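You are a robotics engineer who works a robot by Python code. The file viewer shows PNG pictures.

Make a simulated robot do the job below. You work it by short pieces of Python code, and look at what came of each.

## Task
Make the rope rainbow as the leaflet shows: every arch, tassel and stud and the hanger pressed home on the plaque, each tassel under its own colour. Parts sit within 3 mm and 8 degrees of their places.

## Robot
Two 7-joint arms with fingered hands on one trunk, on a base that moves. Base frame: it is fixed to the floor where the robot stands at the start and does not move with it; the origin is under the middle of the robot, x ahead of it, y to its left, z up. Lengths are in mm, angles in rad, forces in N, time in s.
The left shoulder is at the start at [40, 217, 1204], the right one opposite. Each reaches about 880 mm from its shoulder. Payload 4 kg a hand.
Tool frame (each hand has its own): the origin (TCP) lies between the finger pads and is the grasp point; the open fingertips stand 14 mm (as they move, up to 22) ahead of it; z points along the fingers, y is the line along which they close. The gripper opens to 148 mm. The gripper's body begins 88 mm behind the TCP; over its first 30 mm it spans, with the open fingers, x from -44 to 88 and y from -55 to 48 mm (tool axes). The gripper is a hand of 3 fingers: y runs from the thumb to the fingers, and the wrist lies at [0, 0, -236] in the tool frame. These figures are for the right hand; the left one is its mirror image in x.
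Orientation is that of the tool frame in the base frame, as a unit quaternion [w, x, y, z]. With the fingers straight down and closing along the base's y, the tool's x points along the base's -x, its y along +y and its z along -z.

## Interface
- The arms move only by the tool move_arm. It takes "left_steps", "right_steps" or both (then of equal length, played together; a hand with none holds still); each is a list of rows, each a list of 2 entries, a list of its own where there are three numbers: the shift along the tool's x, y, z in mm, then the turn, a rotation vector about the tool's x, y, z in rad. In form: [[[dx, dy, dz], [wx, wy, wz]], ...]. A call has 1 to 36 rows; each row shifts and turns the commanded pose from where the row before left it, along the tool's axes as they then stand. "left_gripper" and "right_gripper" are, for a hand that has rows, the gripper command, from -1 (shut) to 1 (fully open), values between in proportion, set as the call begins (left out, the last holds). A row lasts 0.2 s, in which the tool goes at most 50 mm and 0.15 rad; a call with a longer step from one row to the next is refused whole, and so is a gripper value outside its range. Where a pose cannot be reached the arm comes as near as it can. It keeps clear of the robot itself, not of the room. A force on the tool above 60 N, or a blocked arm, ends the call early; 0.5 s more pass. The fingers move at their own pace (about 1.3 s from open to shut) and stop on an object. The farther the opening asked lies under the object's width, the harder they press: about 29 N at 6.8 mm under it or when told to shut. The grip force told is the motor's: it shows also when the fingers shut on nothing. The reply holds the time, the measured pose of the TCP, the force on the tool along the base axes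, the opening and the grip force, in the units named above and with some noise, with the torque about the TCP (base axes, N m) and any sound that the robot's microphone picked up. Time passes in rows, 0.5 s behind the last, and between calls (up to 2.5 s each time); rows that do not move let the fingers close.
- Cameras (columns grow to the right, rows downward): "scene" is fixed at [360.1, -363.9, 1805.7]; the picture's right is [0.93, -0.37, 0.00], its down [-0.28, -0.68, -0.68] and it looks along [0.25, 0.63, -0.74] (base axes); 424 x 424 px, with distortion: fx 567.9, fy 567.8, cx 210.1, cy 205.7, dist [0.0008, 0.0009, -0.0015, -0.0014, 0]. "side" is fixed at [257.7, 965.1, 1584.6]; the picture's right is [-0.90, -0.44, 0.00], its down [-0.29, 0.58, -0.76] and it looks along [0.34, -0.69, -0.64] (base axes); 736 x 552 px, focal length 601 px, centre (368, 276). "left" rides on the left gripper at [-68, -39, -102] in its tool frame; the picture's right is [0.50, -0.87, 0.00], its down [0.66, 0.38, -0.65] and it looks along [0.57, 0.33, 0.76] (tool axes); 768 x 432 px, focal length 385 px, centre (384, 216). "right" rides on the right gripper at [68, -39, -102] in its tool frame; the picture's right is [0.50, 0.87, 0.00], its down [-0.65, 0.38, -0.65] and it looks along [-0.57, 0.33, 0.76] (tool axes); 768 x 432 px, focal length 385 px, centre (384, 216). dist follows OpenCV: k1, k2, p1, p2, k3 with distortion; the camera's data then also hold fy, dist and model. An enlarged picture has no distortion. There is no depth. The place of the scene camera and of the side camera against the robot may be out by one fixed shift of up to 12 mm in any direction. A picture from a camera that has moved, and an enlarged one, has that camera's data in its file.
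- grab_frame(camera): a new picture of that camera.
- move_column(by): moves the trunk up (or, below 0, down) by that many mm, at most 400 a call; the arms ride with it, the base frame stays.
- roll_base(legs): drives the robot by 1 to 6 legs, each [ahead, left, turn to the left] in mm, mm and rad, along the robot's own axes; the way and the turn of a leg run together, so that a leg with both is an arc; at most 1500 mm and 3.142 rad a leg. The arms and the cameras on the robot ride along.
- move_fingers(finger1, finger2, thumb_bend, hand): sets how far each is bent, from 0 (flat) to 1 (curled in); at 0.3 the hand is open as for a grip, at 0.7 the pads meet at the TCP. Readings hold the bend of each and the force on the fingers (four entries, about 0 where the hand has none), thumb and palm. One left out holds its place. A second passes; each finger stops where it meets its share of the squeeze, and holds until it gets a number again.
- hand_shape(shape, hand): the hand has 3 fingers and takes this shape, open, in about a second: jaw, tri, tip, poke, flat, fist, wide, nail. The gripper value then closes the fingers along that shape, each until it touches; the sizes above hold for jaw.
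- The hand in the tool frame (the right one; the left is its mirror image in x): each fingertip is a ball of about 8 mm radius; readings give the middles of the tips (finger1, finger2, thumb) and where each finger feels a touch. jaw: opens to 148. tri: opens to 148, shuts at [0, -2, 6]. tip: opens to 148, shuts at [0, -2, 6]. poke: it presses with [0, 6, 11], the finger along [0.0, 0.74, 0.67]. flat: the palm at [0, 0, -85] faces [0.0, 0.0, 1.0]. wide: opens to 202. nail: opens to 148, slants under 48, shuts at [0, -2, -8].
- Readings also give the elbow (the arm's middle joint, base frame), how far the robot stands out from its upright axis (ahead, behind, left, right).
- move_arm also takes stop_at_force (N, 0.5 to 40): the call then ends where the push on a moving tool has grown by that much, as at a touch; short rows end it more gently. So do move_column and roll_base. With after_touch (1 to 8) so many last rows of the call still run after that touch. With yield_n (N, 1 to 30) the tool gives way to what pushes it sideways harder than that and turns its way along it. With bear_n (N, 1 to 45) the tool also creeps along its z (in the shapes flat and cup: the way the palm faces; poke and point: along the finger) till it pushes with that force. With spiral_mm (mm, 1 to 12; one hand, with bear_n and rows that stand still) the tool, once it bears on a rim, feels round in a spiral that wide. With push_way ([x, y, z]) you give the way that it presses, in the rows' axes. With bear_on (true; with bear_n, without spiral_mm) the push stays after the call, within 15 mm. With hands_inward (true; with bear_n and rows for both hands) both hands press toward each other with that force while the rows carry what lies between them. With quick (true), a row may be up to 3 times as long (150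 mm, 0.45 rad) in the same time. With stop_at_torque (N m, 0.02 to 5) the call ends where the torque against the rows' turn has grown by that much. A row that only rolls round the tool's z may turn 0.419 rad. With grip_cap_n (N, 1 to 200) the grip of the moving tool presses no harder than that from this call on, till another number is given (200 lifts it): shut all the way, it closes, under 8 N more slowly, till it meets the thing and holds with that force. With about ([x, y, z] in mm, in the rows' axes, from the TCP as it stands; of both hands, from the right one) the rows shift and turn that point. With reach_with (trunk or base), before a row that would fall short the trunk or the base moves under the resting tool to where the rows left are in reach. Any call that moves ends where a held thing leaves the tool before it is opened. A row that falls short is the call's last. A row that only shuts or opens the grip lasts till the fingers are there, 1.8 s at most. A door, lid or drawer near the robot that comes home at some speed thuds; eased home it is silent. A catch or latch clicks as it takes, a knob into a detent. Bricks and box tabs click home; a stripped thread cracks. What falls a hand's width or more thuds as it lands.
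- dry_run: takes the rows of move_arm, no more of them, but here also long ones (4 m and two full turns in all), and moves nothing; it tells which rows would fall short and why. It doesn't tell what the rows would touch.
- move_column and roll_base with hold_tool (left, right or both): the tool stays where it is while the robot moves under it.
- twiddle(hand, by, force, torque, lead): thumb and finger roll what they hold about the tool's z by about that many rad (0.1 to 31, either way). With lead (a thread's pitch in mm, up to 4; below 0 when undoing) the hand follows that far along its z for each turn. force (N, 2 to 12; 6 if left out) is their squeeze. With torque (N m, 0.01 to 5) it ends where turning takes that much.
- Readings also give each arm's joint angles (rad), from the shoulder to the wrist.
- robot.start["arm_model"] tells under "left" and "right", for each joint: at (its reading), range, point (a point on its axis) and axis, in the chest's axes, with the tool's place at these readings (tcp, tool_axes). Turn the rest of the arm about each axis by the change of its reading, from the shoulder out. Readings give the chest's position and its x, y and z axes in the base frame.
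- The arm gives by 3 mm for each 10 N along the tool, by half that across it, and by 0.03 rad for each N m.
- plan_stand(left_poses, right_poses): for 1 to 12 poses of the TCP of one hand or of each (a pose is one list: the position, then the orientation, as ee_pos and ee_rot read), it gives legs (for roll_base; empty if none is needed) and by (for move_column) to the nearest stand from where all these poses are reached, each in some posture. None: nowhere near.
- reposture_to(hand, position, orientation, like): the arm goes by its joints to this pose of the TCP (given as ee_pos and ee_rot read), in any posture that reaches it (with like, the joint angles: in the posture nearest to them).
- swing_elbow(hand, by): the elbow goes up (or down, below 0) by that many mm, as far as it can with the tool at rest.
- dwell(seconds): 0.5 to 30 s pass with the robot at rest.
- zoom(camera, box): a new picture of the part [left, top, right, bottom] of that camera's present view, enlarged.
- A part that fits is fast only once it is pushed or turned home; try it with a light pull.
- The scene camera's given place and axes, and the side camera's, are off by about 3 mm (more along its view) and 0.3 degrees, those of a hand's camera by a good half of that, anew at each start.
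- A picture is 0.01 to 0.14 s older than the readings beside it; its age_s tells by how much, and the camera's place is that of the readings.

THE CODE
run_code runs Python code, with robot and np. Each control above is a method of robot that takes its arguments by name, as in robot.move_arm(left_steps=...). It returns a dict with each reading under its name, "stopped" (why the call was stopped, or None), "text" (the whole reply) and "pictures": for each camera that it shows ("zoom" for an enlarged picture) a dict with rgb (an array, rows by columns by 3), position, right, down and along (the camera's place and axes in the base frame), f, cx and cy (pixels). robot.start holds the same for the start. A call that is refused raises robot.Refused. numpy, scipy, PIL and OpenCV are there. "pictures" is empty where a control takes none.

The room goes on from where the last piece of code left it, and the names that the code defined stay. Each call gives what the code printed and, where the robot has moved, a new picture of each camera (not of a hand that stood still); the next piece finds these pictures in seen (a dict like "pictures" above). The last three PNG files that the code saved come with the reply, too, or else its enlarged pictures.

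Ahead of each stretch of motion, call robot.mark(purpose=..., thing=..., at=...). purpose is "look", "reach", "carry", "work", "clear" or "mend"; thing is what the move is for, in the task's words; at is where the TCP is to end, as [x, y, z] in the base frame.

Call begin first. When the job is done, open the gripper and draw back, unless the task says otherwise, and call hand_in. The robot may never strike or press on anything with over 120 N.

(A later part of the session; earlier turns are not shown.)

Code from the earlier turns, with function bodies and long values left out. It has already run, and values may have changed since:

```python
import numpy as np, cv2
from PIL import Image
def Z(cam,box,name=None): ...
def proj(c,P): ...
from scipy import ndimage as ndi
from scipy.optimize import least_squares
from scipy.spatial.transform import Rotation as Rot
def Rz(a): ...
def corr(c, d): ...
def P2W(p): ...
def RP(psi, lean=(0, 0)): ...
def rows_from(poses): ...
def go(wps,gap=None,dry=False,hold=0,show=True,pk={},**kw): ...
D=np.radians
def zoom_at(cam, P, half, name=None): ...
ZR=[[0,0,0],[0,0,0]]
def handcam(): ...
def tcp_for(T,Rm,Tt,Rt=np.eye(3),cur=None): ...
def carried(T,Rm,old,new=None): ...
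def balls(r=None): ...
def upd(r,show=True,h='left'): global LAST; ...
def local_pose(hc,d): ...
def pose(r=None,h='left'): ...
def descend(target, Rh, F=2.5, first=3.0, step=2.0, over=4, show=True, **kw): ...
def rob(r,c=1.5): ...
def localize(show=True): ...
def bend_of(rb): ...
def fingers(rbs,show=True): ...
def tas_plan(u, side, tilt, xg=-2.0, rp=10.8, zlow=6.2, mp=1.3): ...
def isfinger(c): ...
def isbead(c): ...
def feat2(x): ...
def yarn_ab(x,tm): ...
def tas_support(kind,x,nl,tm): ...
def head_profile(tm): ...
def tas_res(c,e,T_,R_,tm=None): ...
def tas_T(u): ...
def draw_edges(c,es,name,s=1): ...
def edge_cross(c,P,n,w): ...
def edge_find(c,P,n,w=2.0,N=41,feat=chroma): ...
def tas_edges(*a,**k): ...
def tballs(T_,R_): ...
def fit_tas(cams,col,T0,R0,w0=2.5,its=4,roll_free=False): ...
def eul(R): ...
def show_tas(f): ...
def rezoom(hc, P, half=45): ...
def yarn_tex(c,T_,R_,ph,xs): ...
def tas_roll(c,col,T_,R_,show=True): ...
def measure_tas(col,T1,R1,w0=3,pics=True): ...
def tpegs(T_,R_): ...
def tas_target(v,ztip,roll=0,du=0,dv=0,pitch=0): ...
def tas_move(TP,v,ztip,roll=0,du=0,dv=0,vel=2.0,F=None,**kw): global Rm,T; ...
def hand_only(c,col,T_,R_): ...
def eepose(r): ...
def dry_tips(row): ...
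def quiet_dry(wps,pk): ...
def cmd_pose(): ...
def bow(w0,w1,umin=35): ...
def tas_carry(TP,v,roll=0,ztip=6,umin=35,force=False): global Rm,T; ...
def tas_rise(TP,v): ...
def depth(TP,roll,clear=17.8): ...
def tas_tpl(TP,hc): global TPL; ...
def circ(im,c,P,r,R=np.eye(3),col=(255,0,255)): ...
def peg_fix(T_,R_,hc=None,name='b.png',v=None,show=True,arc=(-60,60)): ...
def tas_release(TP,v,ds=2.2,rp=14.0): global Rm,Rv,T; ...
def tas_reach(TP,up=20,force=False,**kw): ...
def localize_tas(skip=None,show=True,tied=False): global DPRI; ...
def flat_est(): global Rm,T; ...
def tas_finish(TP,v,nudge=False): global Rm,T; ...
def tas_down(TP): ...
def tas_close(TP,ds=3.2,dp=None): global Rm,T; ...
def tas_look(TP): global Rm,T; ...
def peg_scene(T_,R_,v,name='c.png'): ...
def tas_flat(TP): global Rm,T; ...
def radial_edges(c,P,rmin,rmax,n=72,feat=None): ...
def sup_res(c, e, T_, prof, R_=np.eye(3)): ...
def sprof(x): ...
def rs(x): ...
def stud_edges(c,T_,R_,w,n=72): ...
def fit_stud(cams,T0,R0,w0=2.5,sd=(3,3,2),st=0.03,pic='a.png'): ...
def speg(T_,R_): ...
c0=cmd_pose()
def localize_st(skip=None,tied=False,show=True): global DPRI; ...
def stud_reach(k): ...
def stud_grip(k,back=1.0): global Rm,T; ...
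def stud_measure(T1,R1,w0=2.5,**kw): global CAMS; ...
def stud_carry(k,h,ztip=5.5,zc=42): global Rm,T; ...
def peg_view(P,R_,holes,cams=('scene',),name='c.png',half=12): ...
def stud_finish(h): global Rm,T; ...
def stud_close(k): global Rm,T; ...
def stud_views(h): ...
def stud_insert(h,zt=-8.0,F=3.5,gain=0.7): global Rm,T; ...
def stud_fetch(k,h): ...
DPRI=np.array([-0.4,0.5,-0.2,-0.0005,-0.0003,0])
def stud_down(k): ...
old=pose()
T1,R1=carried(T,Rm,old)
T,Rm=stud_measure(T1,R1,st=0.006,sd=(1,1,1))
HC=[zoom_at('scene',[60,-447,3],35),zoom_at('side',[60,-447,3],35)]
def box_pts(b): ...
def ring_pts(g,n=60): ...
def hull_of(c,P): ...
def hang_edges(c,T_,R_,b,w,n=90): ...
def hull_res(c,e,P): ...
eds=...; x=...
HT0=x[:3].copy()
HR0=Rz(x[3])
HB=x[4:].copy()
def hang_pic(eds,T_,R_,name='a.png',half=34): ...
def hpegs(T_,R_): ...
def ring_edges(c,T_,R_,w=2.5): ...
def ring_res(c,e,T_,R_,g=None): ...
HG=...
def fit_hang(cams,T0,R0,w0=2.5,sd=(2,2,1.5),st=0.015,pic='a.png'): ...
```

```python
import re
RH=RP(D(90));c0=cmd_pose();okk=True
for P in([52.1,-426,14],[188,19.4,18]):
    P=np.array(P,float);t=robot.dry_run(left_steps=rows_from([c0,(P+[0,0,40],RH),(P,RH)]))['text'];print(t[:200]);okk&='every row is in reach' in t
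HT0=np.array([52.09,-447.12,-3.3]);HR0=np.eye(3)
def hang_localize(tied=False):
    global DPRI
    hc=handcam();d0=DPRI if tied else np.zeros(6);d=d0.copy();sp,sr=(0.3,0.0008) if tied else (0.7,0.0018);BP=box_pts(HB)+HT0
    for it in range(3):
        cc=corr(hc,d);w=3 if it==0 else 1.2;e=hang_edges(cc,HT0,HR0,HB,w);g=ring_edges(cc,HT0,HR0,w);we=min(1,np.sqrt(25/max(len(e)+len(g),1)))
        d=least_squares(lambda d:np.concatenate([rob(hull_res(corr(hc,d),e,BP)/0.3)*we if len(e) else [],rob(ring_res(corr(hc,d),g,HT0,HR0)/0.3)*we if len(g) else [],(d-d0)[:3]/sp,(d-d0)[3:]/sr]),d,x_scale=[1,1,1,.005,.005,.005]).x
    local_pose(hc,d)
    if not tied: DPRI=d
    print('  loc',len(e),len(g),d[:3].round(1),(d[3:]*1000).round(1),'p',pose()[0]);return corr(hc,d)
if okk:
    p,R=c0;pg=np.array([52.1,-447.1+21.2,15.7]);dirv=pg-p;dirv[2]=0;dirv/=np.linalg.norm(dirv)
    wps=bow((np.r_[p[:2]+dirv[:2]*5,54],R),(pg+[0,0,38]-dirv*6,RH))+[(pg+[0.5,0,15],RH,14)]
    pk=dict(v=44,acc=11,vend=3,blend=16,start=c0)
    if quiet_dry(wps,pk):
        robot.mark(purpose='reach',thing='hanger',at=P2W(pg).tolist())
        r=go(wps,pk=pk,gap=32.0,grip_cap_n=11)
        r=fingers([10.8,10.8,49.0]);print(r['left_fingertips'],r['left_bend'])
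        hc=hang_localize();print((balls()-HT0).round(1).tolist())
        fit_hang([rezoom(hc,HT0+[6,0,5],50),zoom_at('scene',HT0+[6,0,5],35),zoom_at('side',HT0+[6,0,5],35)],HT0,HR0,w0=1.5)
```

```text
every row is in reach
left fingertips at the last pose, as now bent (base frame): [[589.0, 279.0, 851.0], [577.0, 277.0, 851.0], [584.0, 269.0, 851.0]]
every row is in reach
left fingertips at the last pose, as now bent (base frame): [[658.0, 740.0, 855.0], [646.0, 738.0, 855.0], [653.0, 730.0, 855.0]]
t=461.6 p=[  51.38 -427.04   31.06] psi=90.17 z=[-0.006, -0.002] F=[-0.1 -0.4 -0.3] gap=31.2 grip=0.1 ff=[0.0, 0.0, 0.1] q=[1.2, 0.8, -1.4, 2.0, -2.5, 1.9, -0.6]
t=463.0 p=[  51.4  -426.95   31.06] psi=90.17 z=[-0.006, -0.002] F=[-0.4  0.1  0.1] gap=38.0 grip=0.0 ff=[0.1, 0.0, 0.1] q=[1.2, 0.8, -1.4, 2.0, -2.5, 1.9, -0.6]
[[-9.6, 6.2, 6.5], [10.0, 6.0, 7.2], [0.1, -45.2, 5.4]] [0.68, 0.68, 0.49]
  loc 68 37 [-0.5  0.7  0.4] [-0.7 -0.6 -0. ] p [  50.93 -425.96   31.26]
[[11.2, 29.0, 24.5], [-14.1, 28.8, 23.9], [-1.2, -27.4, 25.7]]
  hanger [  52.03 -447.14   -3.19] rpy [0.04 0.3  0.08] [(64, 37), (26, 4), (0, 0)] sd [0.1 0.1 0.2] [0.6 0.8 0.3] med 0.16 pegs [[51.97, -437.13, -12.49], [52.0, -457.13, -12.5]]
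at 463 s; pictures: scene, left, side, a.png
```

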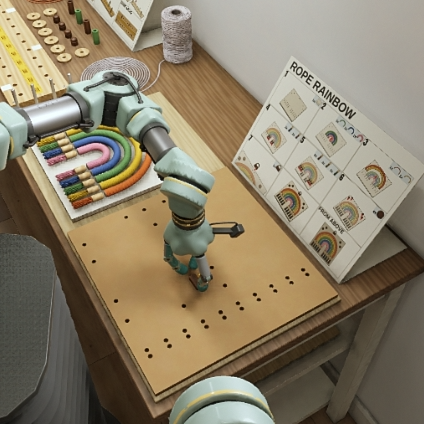

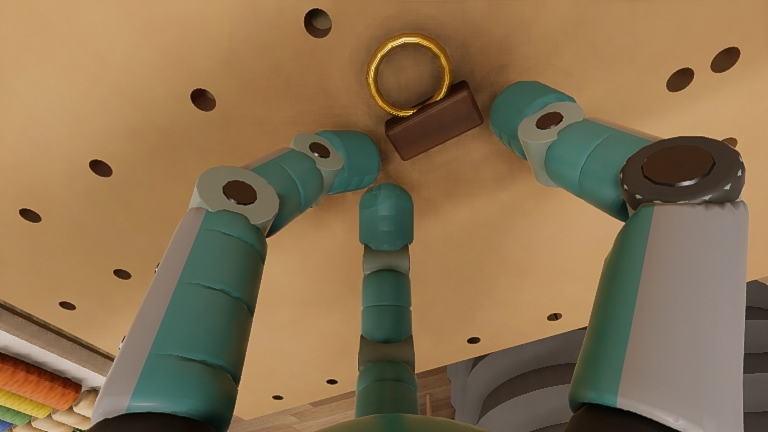

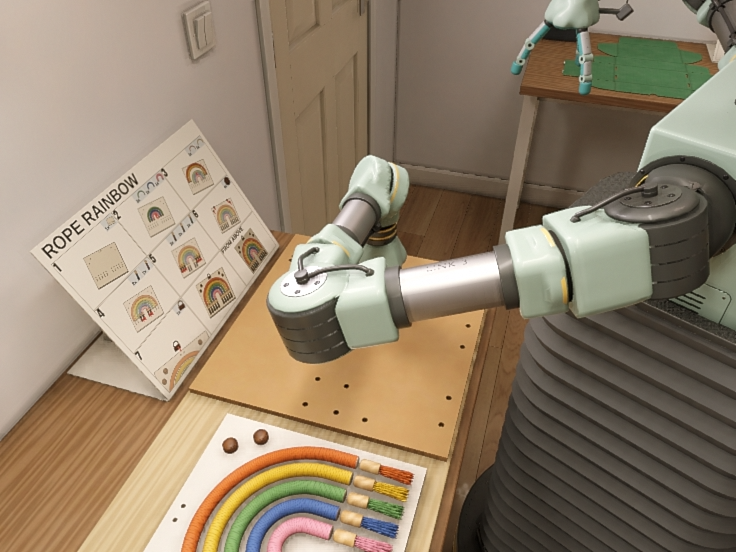

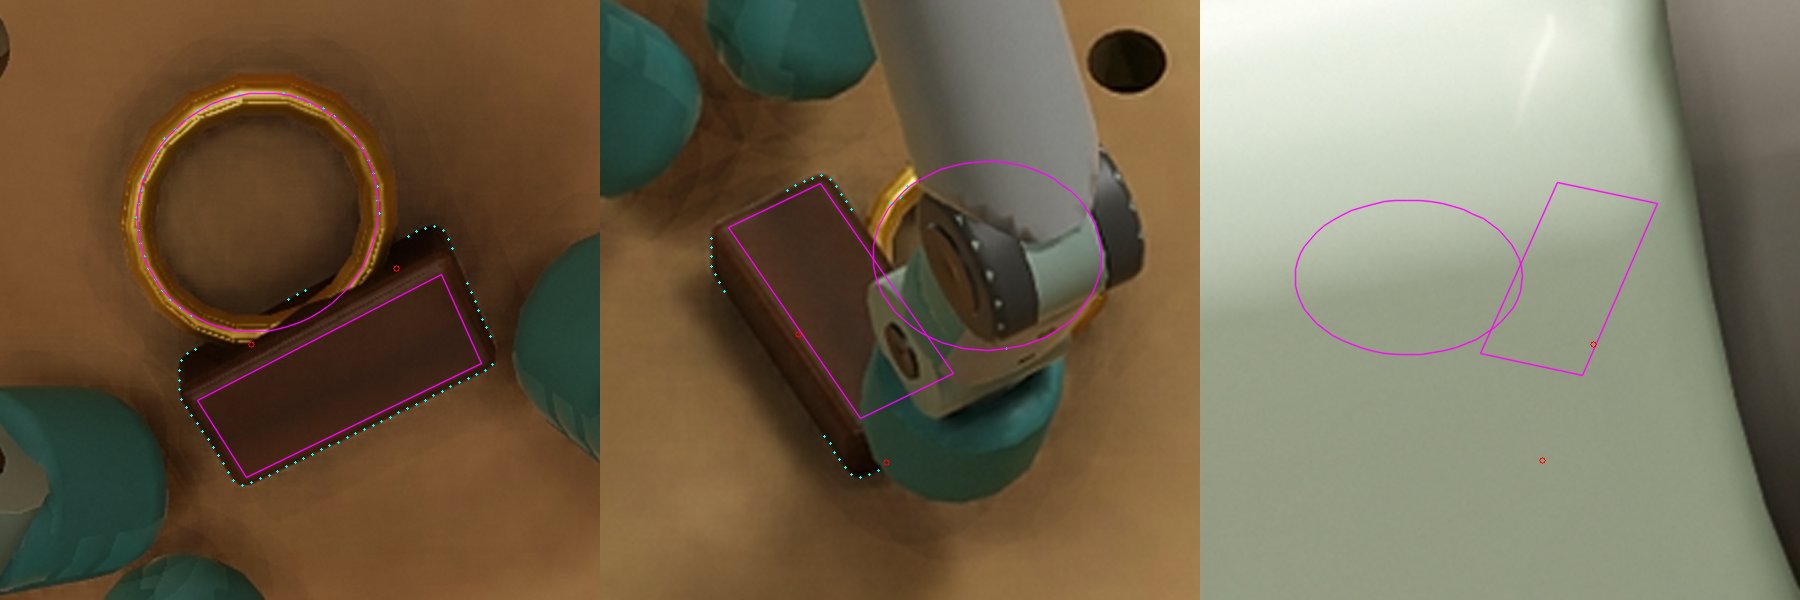

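```python
p,R=pose();tg=np.array([p[0]+0.9,p[1]+0.1,15.7])
r=descend(tg,RH,F=2.5,first=4,step=2.2,over=4.5);print(r['left_fingertips'],r.get('left_touch'));hc=hang_localize(tied=True);B=balls()-HT0;print(B.round(1).tolist())
def hang_measure(hc,T1,R1,**kw):
    return fit_hang([rezoom(hc,T1+R1@[6,0,5],50),zoom_at('scene',T1+R1@[6,0,5],35),zoom_at('side',T1+R1@[6,0,5],35)],T1,R1,**kw)
if r['stopped'] and B[:,2].mean()<11:
    r=fingers([None,None,40.5]);print(r['left_fingertips'],r.get('left_touch'))
    hc=handcam();local_pose(hc,DPRI);hc=corr(hc,DPRI);T,Rm=hang_measure(hc,HT0+[0,1,0],HR0);print(((balls()-T)@Rm).round(1).tolist())
```

```text
t=465.4 p=[  53.   -425.74   14.64] psi=90.07 z=[0.006, 0.003] F=[0.8 0.5 0.6] gap=36.2 grip=0.1 ff=[0.2, 0.0, 0.0] q=[1.2, 0.8, -1.4, 2.0, -2.5, 1.9, -0.6]
   >> stopped in row 10 (left hand): the force on the tool changed by as much as was asked; the commanded pose now lies on the row's line, as far along as the tool got
[[-6.8, 4.7, 6.1], [6.7, 4.3, 6.1], [0.2, -47.2, 6.0]] None
  loc 49 37 [0.3 0.6 0. ] [-0.6  0.2  0.2] p [  52.36 -425.73   15.07]
[[10.0, 27.8, 8.8], [-9.2, 27.4, 8.7], [0.2, -29.1, 8.7]]
t=466.6 p=[  52.74 -427.41   16.09] psi=90.02 z=[0.006, 0.001] F=[-0.6 -2.2  0.5] gap=30.9 grip=9.6 ff=[4.2, 4.7, 10.4] q=[1.2, 0.8, -1.4, 2.0, -2.5, 1.9, -0.6]
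[[-6.7, 4.9, 6.6], [6.9, 5.0, 5.7], [0.4, -40.3, 6.3]] [[-6.9, -1.3, 4.7], [6.3, 0.0, 6.4], [-0.5, -35.5, 6.5]]
  hanger [  51.86 -445.1    -2.46] rpy [-0.11 -0.28  0.22] [(33, 37), (5, 0), (0, 0)] sd [0.2 0.2 0.4] [0.8 0.9 0.5] med 0.21 pegs [[51.87, -435.12, -11.78], [51.95, -455.12, -11.74]]
[[10.2, 25.2, 8.7], [-9.2, 25.4, 9.6], [0.0, -24.9, 8.8]]
at 467 s; pictures: scene, left, side, a.png
```

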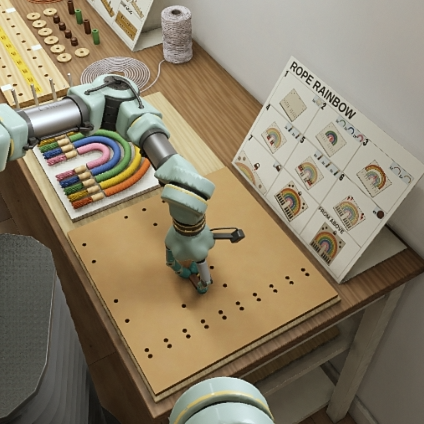

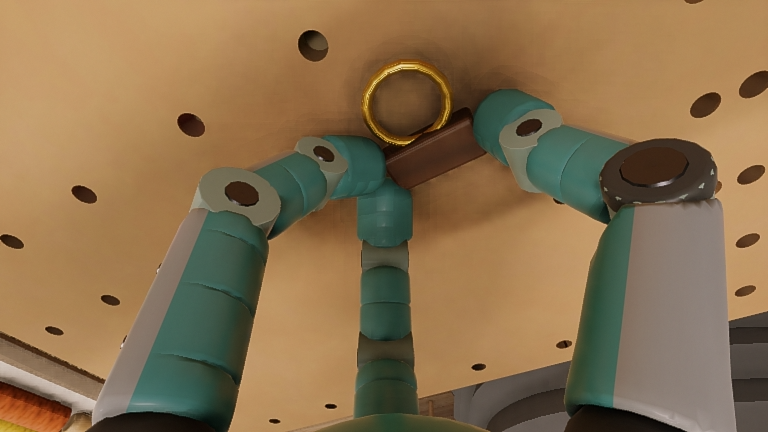

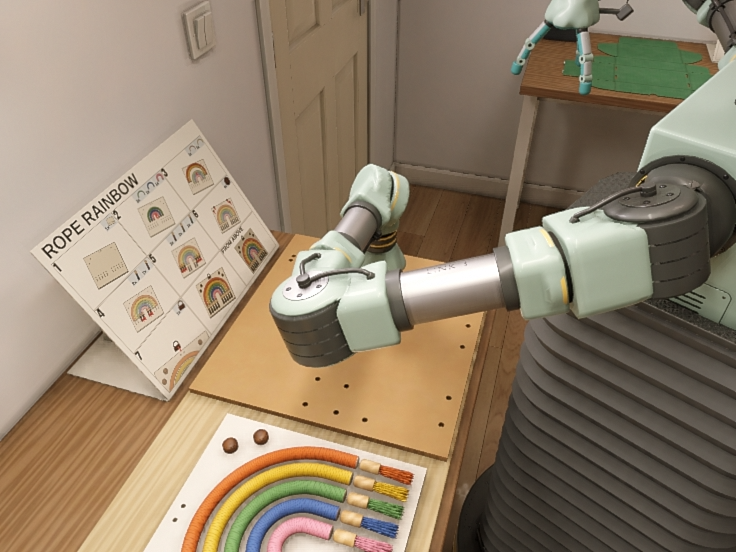

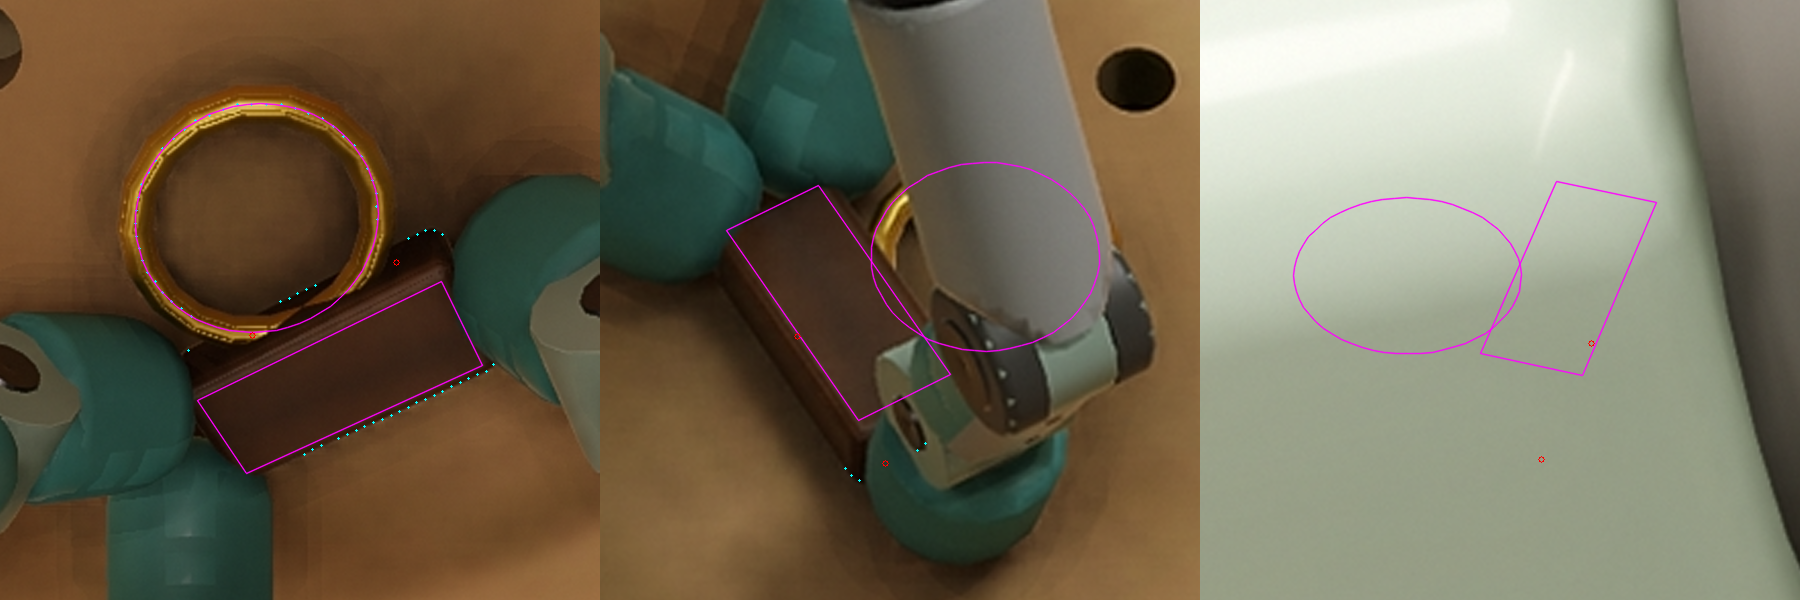

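```python
old=pose();c0=cmd_pose();ztip=5.5
pt,Rt=tcp_for(T,Rm,np.array([188,0,ztip+9.3]),np.eye(3));print(pt,c0[0]-old[0])
dirv=pt-c0[0];dirv[2]=0;dirv/=np.linalg.norm(dirv);zt=pt[2]-ztip-9.3+42
wps=[(c0[0]+[0,-0.8,14],c0[1],7),(np.r_[c0[0][:2]+dirv[:2]*6,zt],c0[1],22),(np.r_[pt[:2]-dirv[:2]*5,zt],Rt),(pt,Rt,12)]
pk=dict(v=45,acc=9,vend=3,vstart=3,blend=12,start=c0)
HH=[(188,10),(188,-10)]
if quiet_dry(wps,pk):
    robot.mark(purpose='carry',thing='hanger',at=P2W(pt-[0,0,ztip+9]).tolist())
    r=go(wps,pk=pk);hc=localize();T1,R1=carried(T,Rm,old);print('expected',T1,eul(R1));T,Rm=hang_measure(hc,T1,R1);print(((balls()-T)@Rm).round(1).tolist())
    peg_view(hpegs(T,Rm),Rm,HH,cams=('scene','side'),half=19)
```

```text
[188.57  18.64  33.58] [ 0.94  0.27 -0.65]
t=471.6 p=[189.32  17.81  32.85] psi=89.62 z=[0.006, 0.004] F=[-0.6 -0.7  0.2] gap=30.3 grip=10.3 ff=[5.5, 5.5, 10.1] q=[1.1, 1.4, -1.4, 1.2, -2.0, 1.6, -1.9]
  loc 0 194 [0.  0.7 0.7] [-0.3 -0.   0.3] p [188.43  18.33  32.82]
expected [187.91  -0.31  14.03] [ 0.01 -0.33 -0.17]
  hanger [187.81   0.49  14.07] rpy [-1.85  0.33  0.28] [(25, 36), (20, 11), (22, 4)] sd [0.1 0.1 0.1] [0.6 0.8 0.3] med 0.39 pegs [[187.7, 10.18, 4.45], [187.8, -9.81, 5.1]]
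[[10.3, 24.9, 9.1], [-10.2, 24.6, 9.0], [-0.2, -24.0, 7.9]]
scene px per mm U,V,z [[14.2, -5.2], [-7.2, -8.9], [-1.1, -12.2]]
side px per mm U,V,z [[-14.1, -4.6], [-8.6, 14.6], [-3.3, -8.1]]
at 472 s; pictures: scene, left, side, a.png, c.png
```

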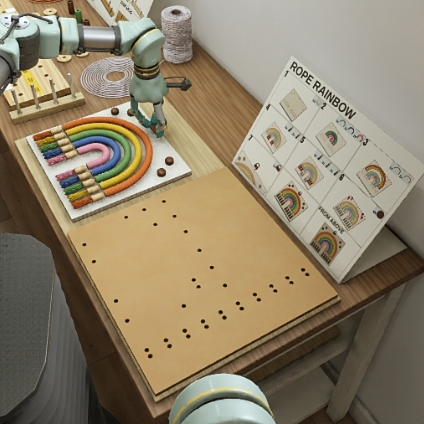

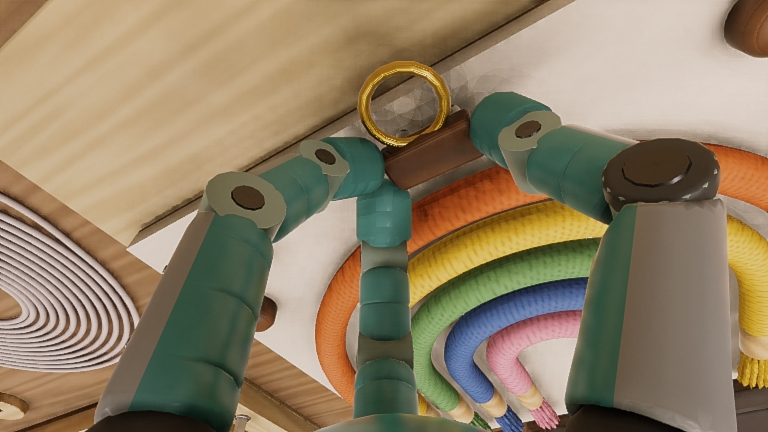

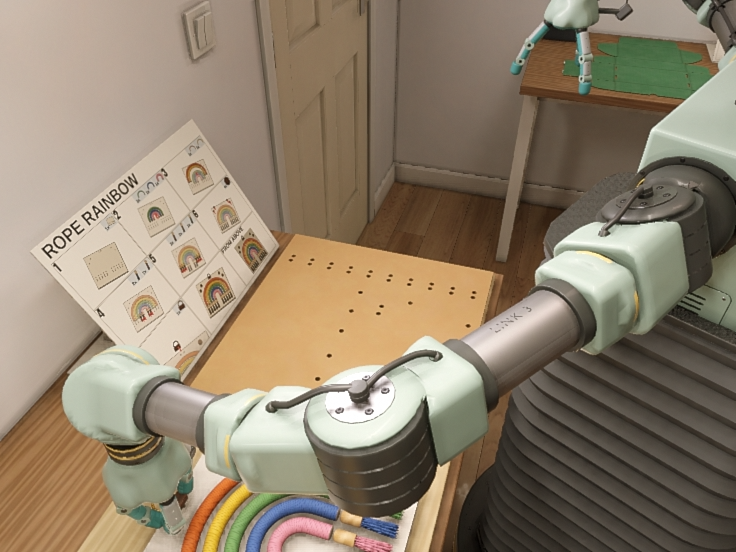

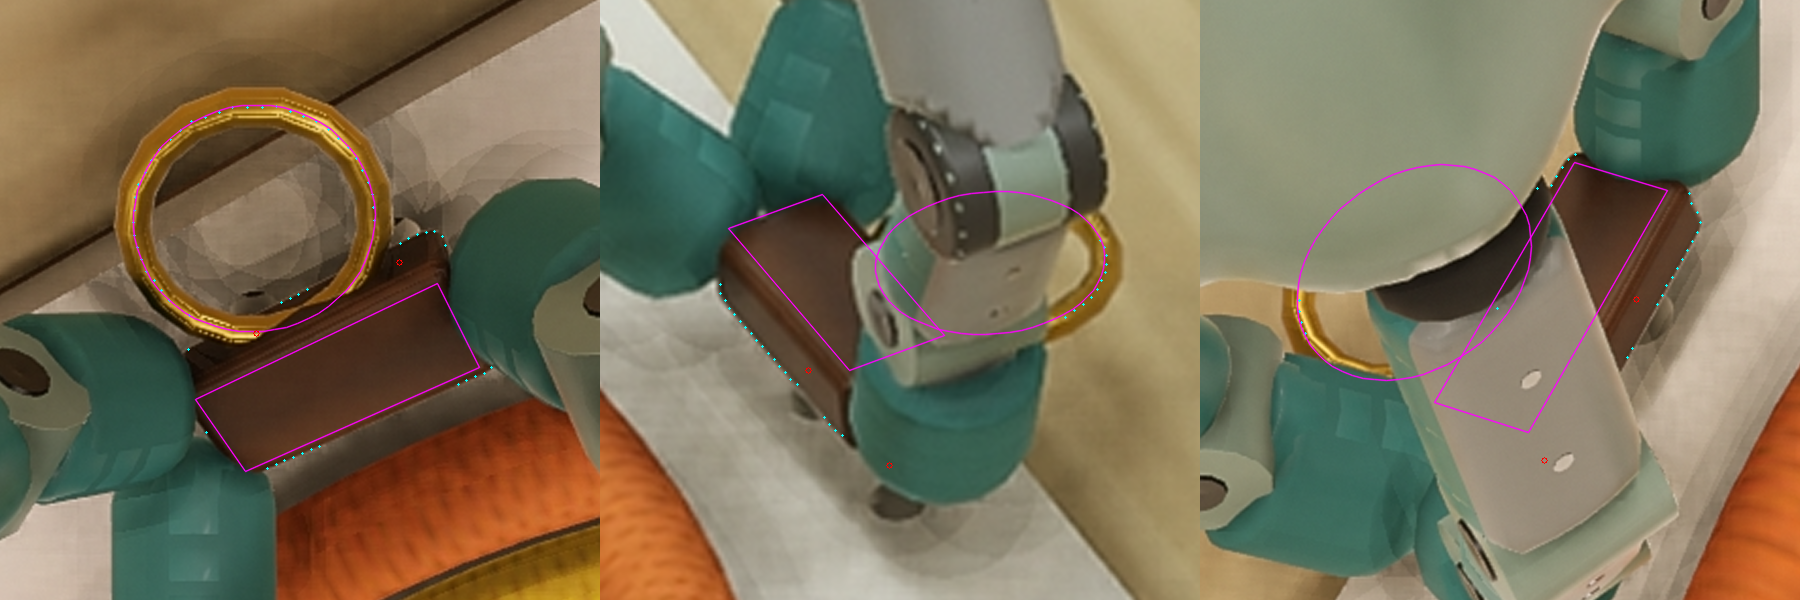

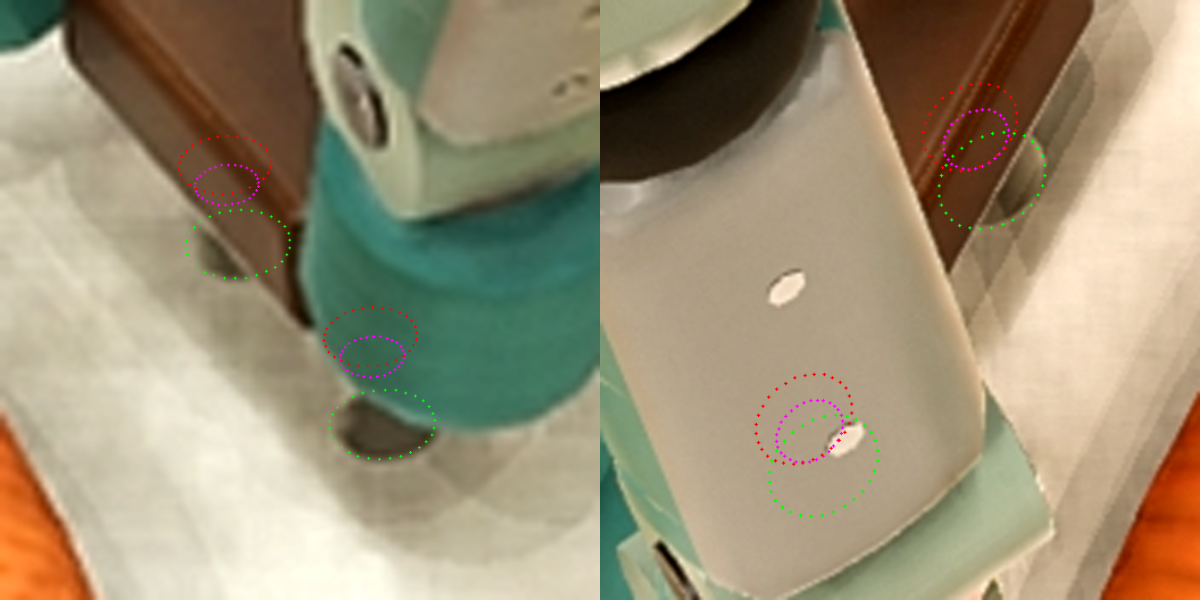

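```python
old=pose()
r=go([(old[0]+[0,-0.1,-4.0],old[1],2.2),(old[0]+[0,-0.1,-6.5],old[1],2.0),(old[0]+[0,-0.1,-12.2],old[1],2.8)],pk=dict(v=3,acc=5,vend=2,vstart=1.5,blend=0.3),stop_at_force=3.5)
hc=localize();T1,R1=carried(T,Rm,old);print('expected',T1,eul(R1));T,Rm=hang_measure(hc,T1,R1);print(((balls()-T)@Rm).round(1).tolist())
```

```text
t=473.3 p=[189.21  17.98  27.9 ] psi=89.64 z=[0.004, 0.004] F=[0.7 0.4 0.6] gap=31.6 grip=6.3 ff=[3.0, 3.5, 5.3] q=[1.1, 1.4, -1.4, 1.2, -2.0, 1.6, -1.9]
   >> stopped in row 6 (left hand): the force on the tool changed by as much as was asked; the commanded pose now lies on the row's line, as far along as the tool got
  loc 0 195 [0.2 1.4 1.3] [-0.2  0.   0.4] p [187.42  18.84  27.86]
expected [186.75   0.99   9.11] [-1.86  0.46  0.29]
  hanger [186.66  -1.23   9.13] rpy [-0.1   1.68 -0.08] [(33, 37), (16, 13), (14, 2)] sd [0.1 0.2 0.2] [0.8 0.8 0.4] med 0.33 pegs [[186.4, 8.76, -0.18], [186.37, -11.24, -0.14]]
[[10.2, 25.7, 9.9], [-10.7, 25.7, 8.6], [0.7, -24.6, 9.3]]
at 473 s; pictures: scene, left, side, a.png
```

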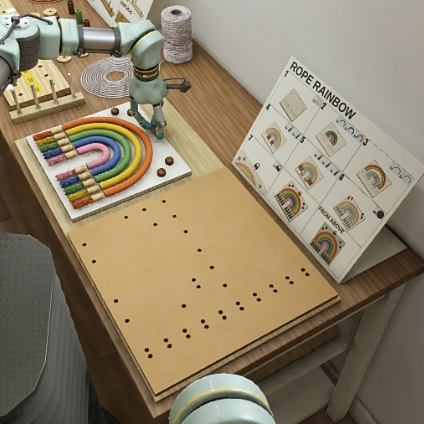

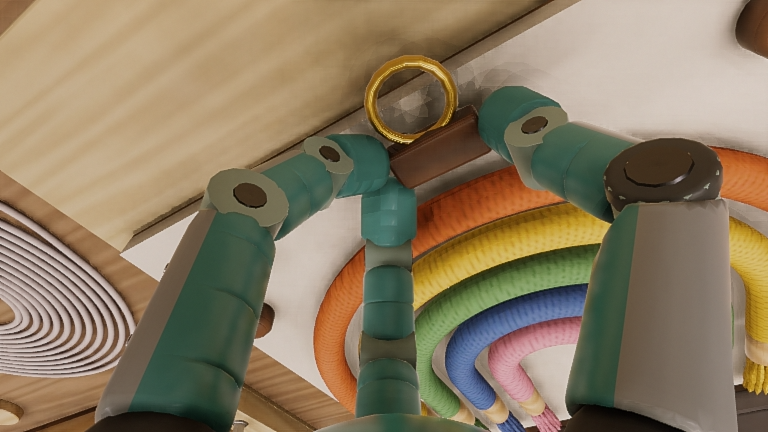

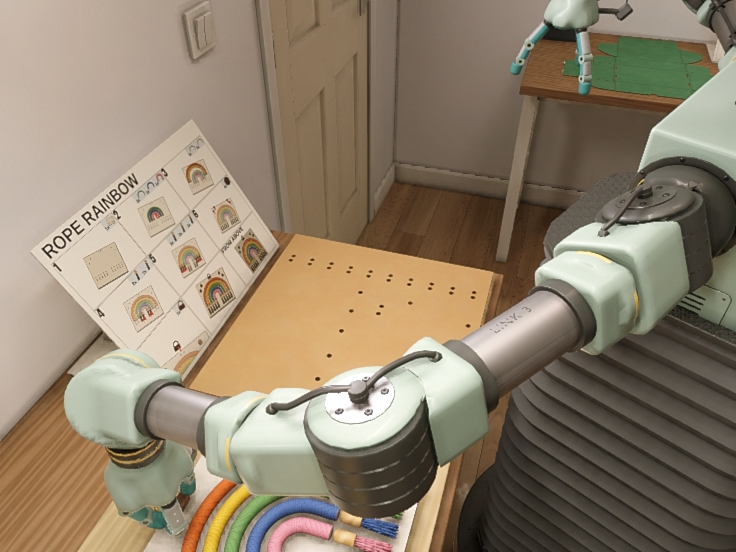

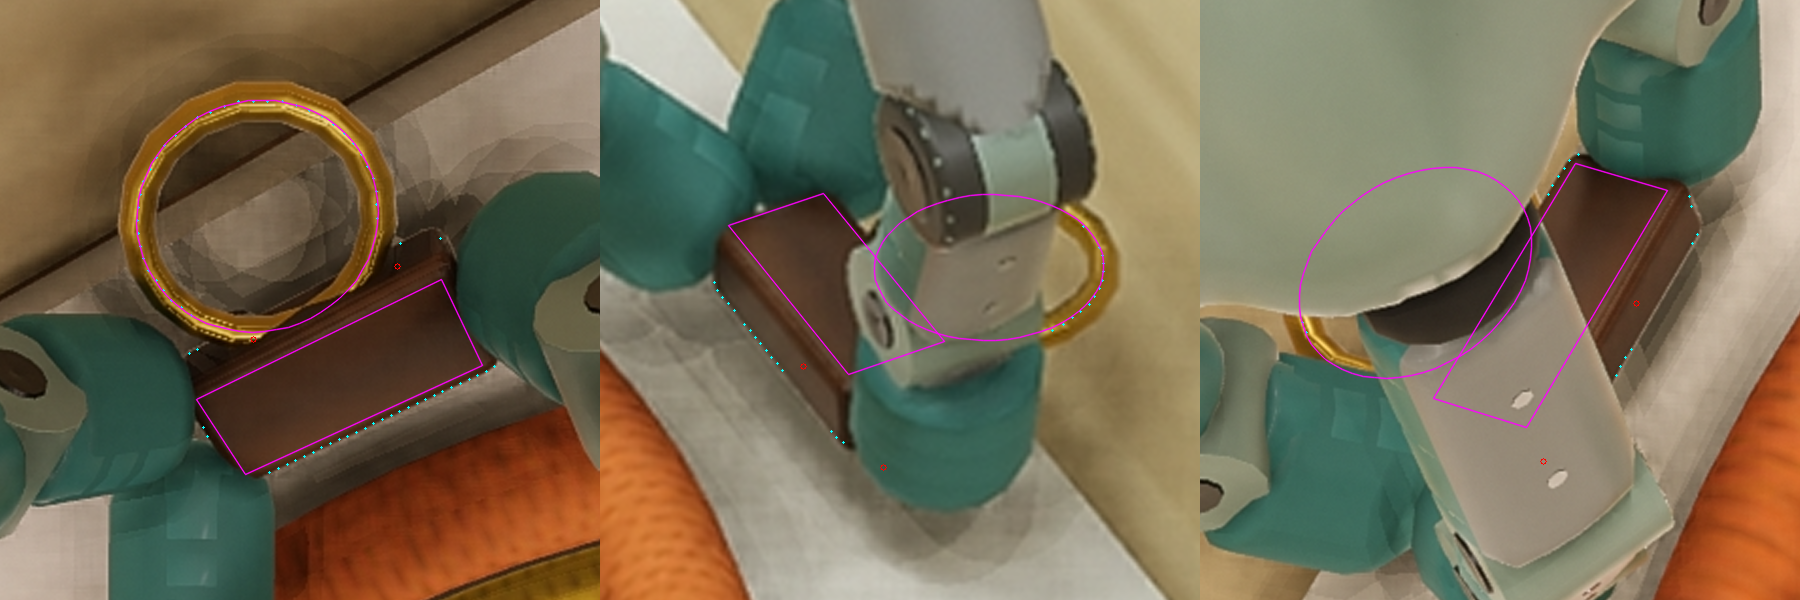

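```python
old=pose();p,R=old
rows=rows_from([(p+np.array([1.4,1.0,0])*i/4,R) for i in range(5)])+[ZR]*3
r=upd(robot.move_arm(left_steps=rows,bear_n=3))
hc=localize();T1,R1=carried(T,Rm,old);print('expected',T1,eul(R1));T,Rm=hang_measure(hc,T1,R1);print(((balls()-T)@Rm).round(1).tolist())
```

```text
t=474.8 p=[188.83  18.92  26.63] psi=89.64 z=[0.005, 0.003] F=[-0.2 -0.5  2.4] gap=31.6 grip=5.6 ff=[2.7, 3.0, 4.8] q=[1.1, 1.4, -1.4, 1.2, -2.0, 1.6, -1.9]
  loc 0 184 [-0.3  0.5 -0.1] [-0.2  0.1  0.3] p [188.71  19.3   27.04]
expected [187.97  -0.77   8.33] [-0.12  1.63 -0.07]
  hanger [187.67  -0.4    9.11] rpy [0.52 5.1  0.23] [(32, 37), (22, 10), (13, 3)] sd [0.1 0.2 0.2] [0.7 1.  0.4] med 0.33 pegs [[186.81, 9.68, -0.06], [186.87, -10.32, -0.24]]
[[10.1, 25.4, 9.5], [-9.5, 26.4, 8.0], [0.3, -24.9, 8.9]]
at 475 s; pictures: scene, side, a.png
```

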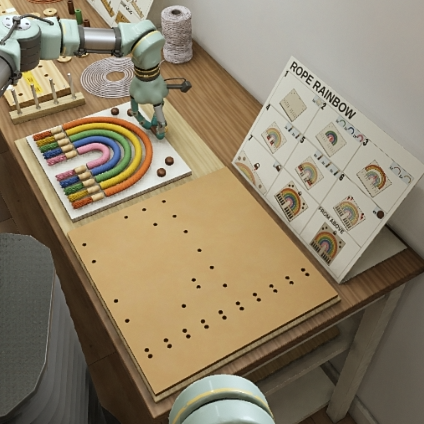

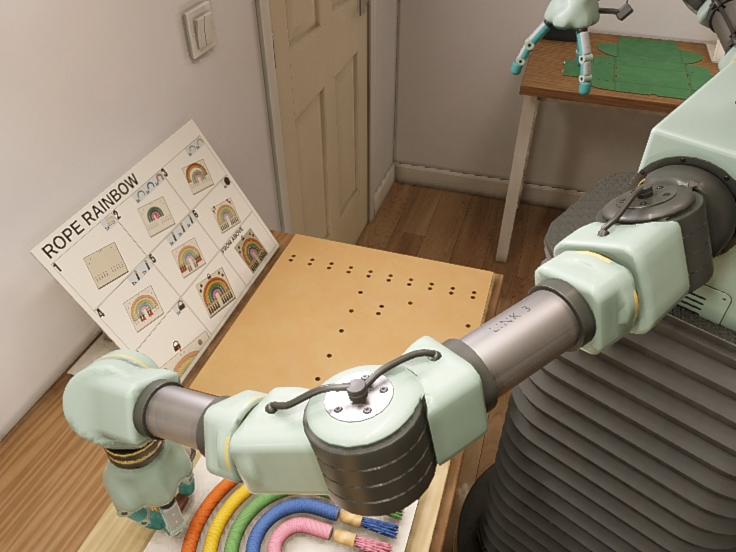

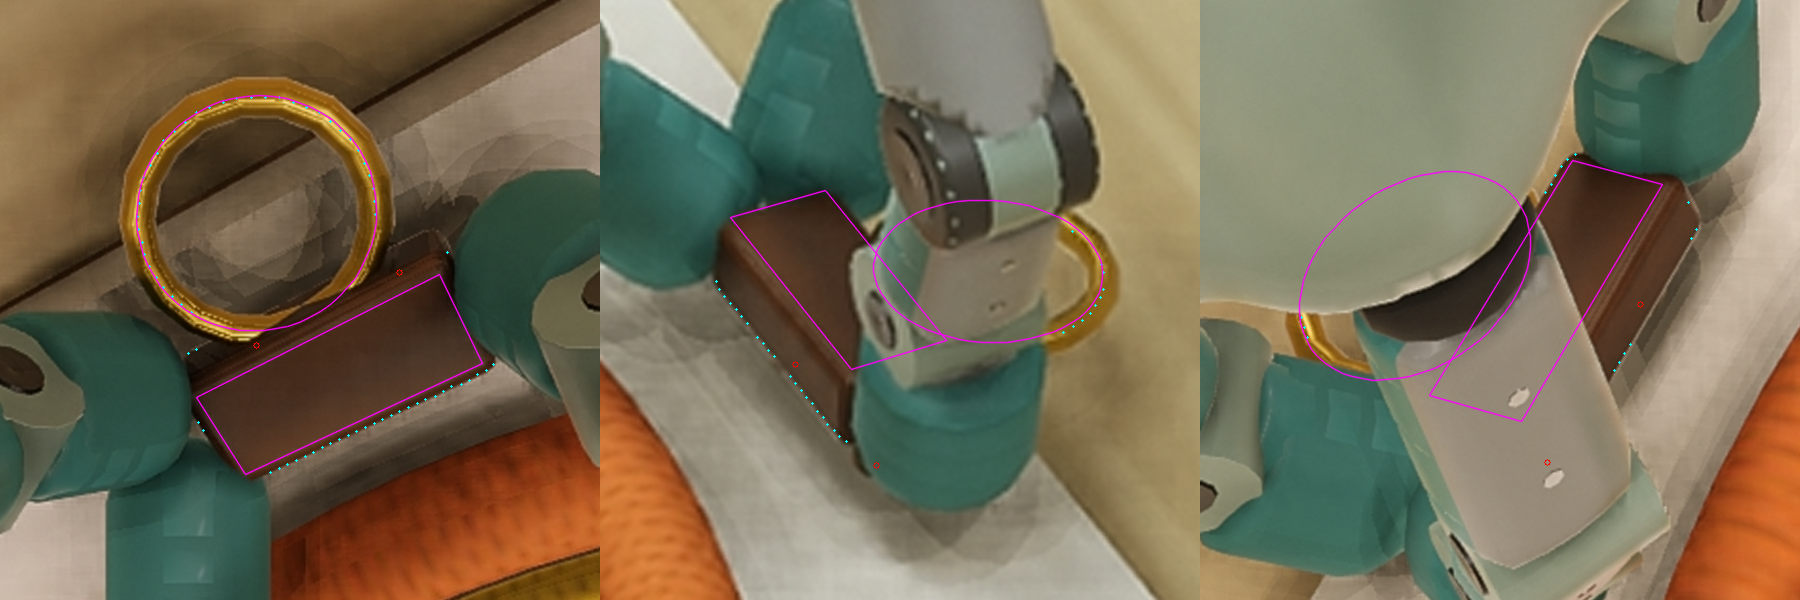

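```python
old=pose();p,R=old
robot.mark(purpose='mend',thing='hanger',at=P2W(p+[0.5,0.2,2.2]).tolist())
r=go([(p+[0.2,0.1,1.6],R),(p+[0.6,0.2,2.2],R)],pk=dict(v=1.6,acc=5,vend=1.2,vstart=1.2,blend=0.3))
hc=localize();T1,R1=carried(T,Rm,old);print('expected',T1,eul(R1));T,Rm=hang_measure(hc,T1,R1,st=0.04);T,Rm=hang_measure(hc,T,Rm,st=0.04,w0=1.2);print(((balls()-T)@Rm).round(1).tolist())
peg_view(hpegs(T,Rm),Rm,HH,cams=('scene','side'),half=19)
```

```text
t=475.6 p=[190.26  19.8   27.61] psi=89.58 z=[0.003, 0.003] F=[ 0.2  0.5 -0.3] gap=31.6 grip=5.2 ff=[2.8, 2.8, 4.8] q=[1.1, 1.4, -1.4, 1.2, -2.0, 1.6, -1.9]
  loc 0 188 [0.1 0.3 0.9] [ 0.1 -0.3 -0.1] p [189.49  20.18  27.11]
expected [188.41   0.48   9.18] [0.5  5.17 0.17]
  hanger [188.43   0.76   8.66] rpy [ 0.79  4.17 -0.05] [(32, 37), (23, 12), (15, 3)] sd [0.1 0.2 0.2] [0.9 0.9 0.4] med 0.31 pegs [[187.77, 10.89, -0.47], [187.73, -9.11, -0.75]]
  hanger [188.43   0.76   8.67] rpy [ 0.79  4.17 -0.05] [(31, 37), (23, 12), (15, 3)] sd [0.2 0.2 0.2] [0.7 1.  0.4] med 0.24 pegs [[187.77, 10.89, -0.46], [187.73, -9.11, -0.74]]
[[10.1, 25.2, 9.7], [-10.7, 25.3, 8.5], [0.5, -25.1, 9.5]]
scene px per mm U,V,z [[14.2, -5.2], [-7.1, -8.9], [-1.1, -12.1]]
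side px per mm U,V,z [[-14.0, -4.6], [-8.6, 14.6], [-3.3, -8.0]]
at 476 s; pictures: scene, side, a.png, c.png
```

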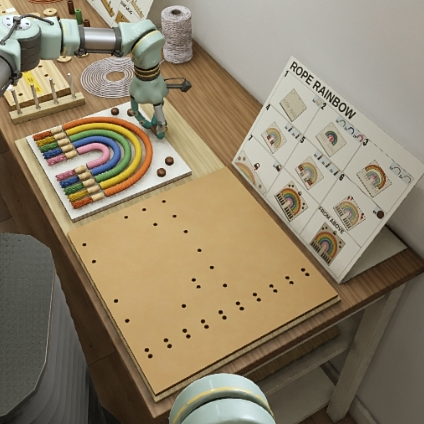

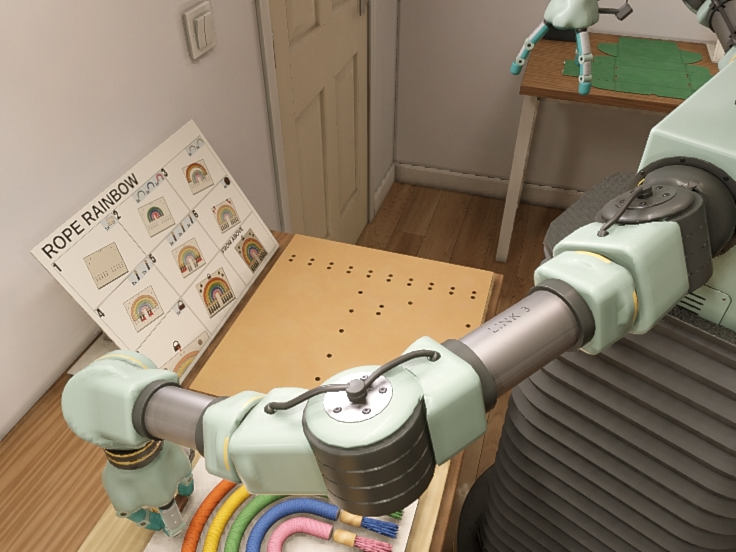

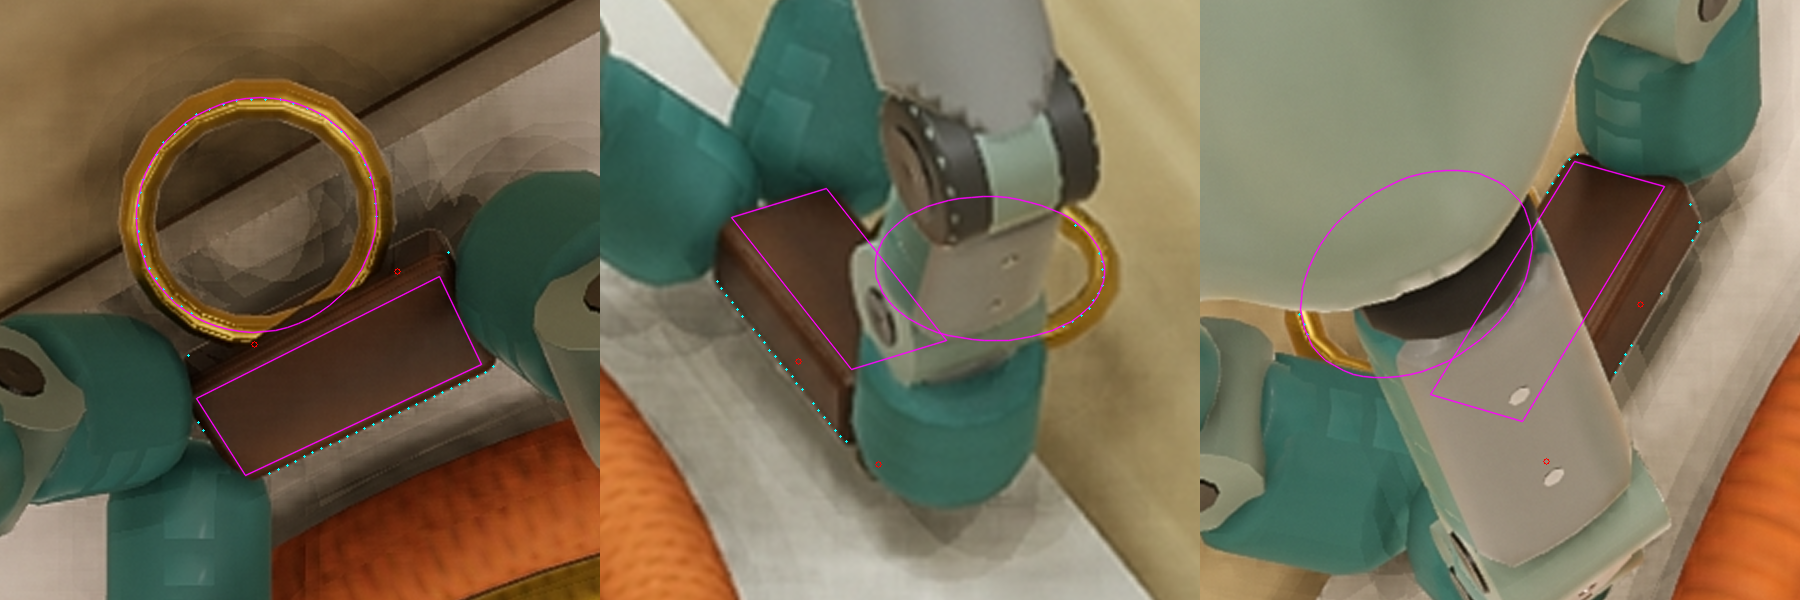

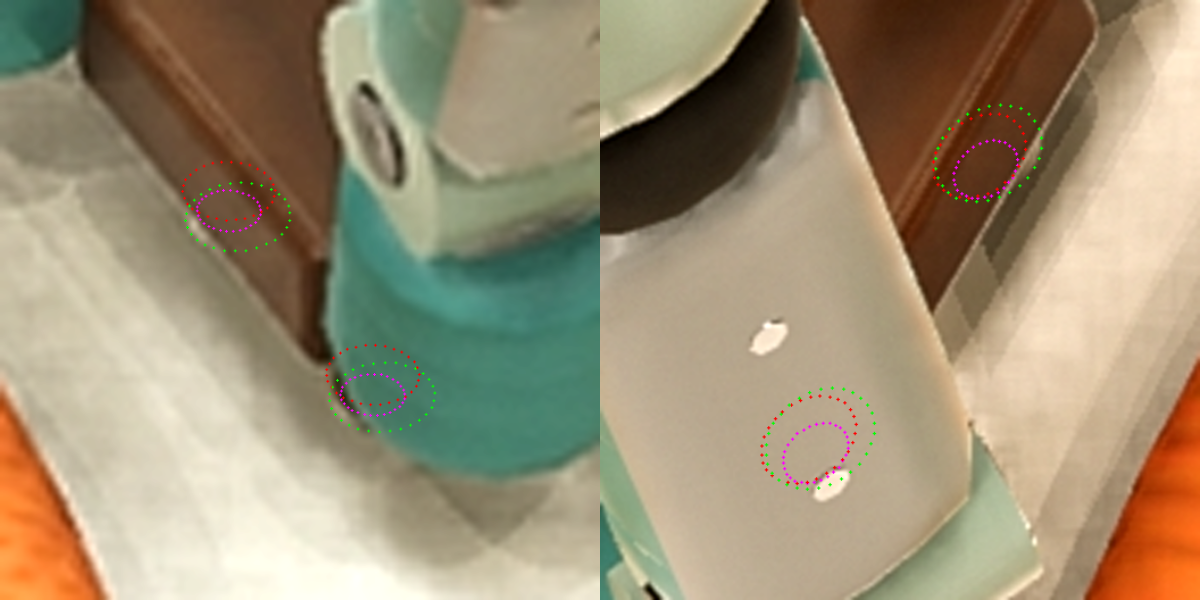

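```python
old=pose();p,R=old
robot.mark(purpose='carry',thing='hanger',at=P2W([188.5,19.5,19]).tolist())
rows=rows_from([(p+np.array([0,-0.5,-0.6])*i/2,R) for i in range(3)])+[ZR]*6
r=upd(robot.move_arm(left_steps=rows,bear_n=3.5))
hc=localize();T1,R1=carried(T,Rm,old);print('expected',T1,eul(R1));T,Rm=hang_measure(hc,T1,R1,st=0.04);print(((balls()-T)@Rm).round(1).tolist())
```

```text
t=477.4 p=[190.38  18.49  19.57] psi=89.71 z=[0.007, 0.003] F=[0.1 0.1 0.5] gap=31.9 grip=6.4 ff=[3.0, 2.9, 5.7] q=[1.1, 1.4, -1.4, 1.2, -2.0, 1.5, -1.9]
  loc 0 164 [-0.5  0.8  1. ] [ 0.  -0.   0.6] p [189.57  19.55  19.3 ]
expected [188.61   0.13   0.87] [0.78 3.98 0.06]
  hanger [188.56   0.21   0.59] rpy [0.51 2.11 0.21] [(41, 37), (25, 8), (24, 2)] sd [0.1 0.1 0.2] [0.7 0.8 0.3] med 0.18 pegs [[188.19, 10.29, -8.61], [188.25, -9.71, -8.79]]
[[10.5, 25.0, 9.8], [-10.3, 25.2, 9.3], [0.8, -25.2, 9.6]]
at 477 s; pictures: scene, left, side, a.png
```

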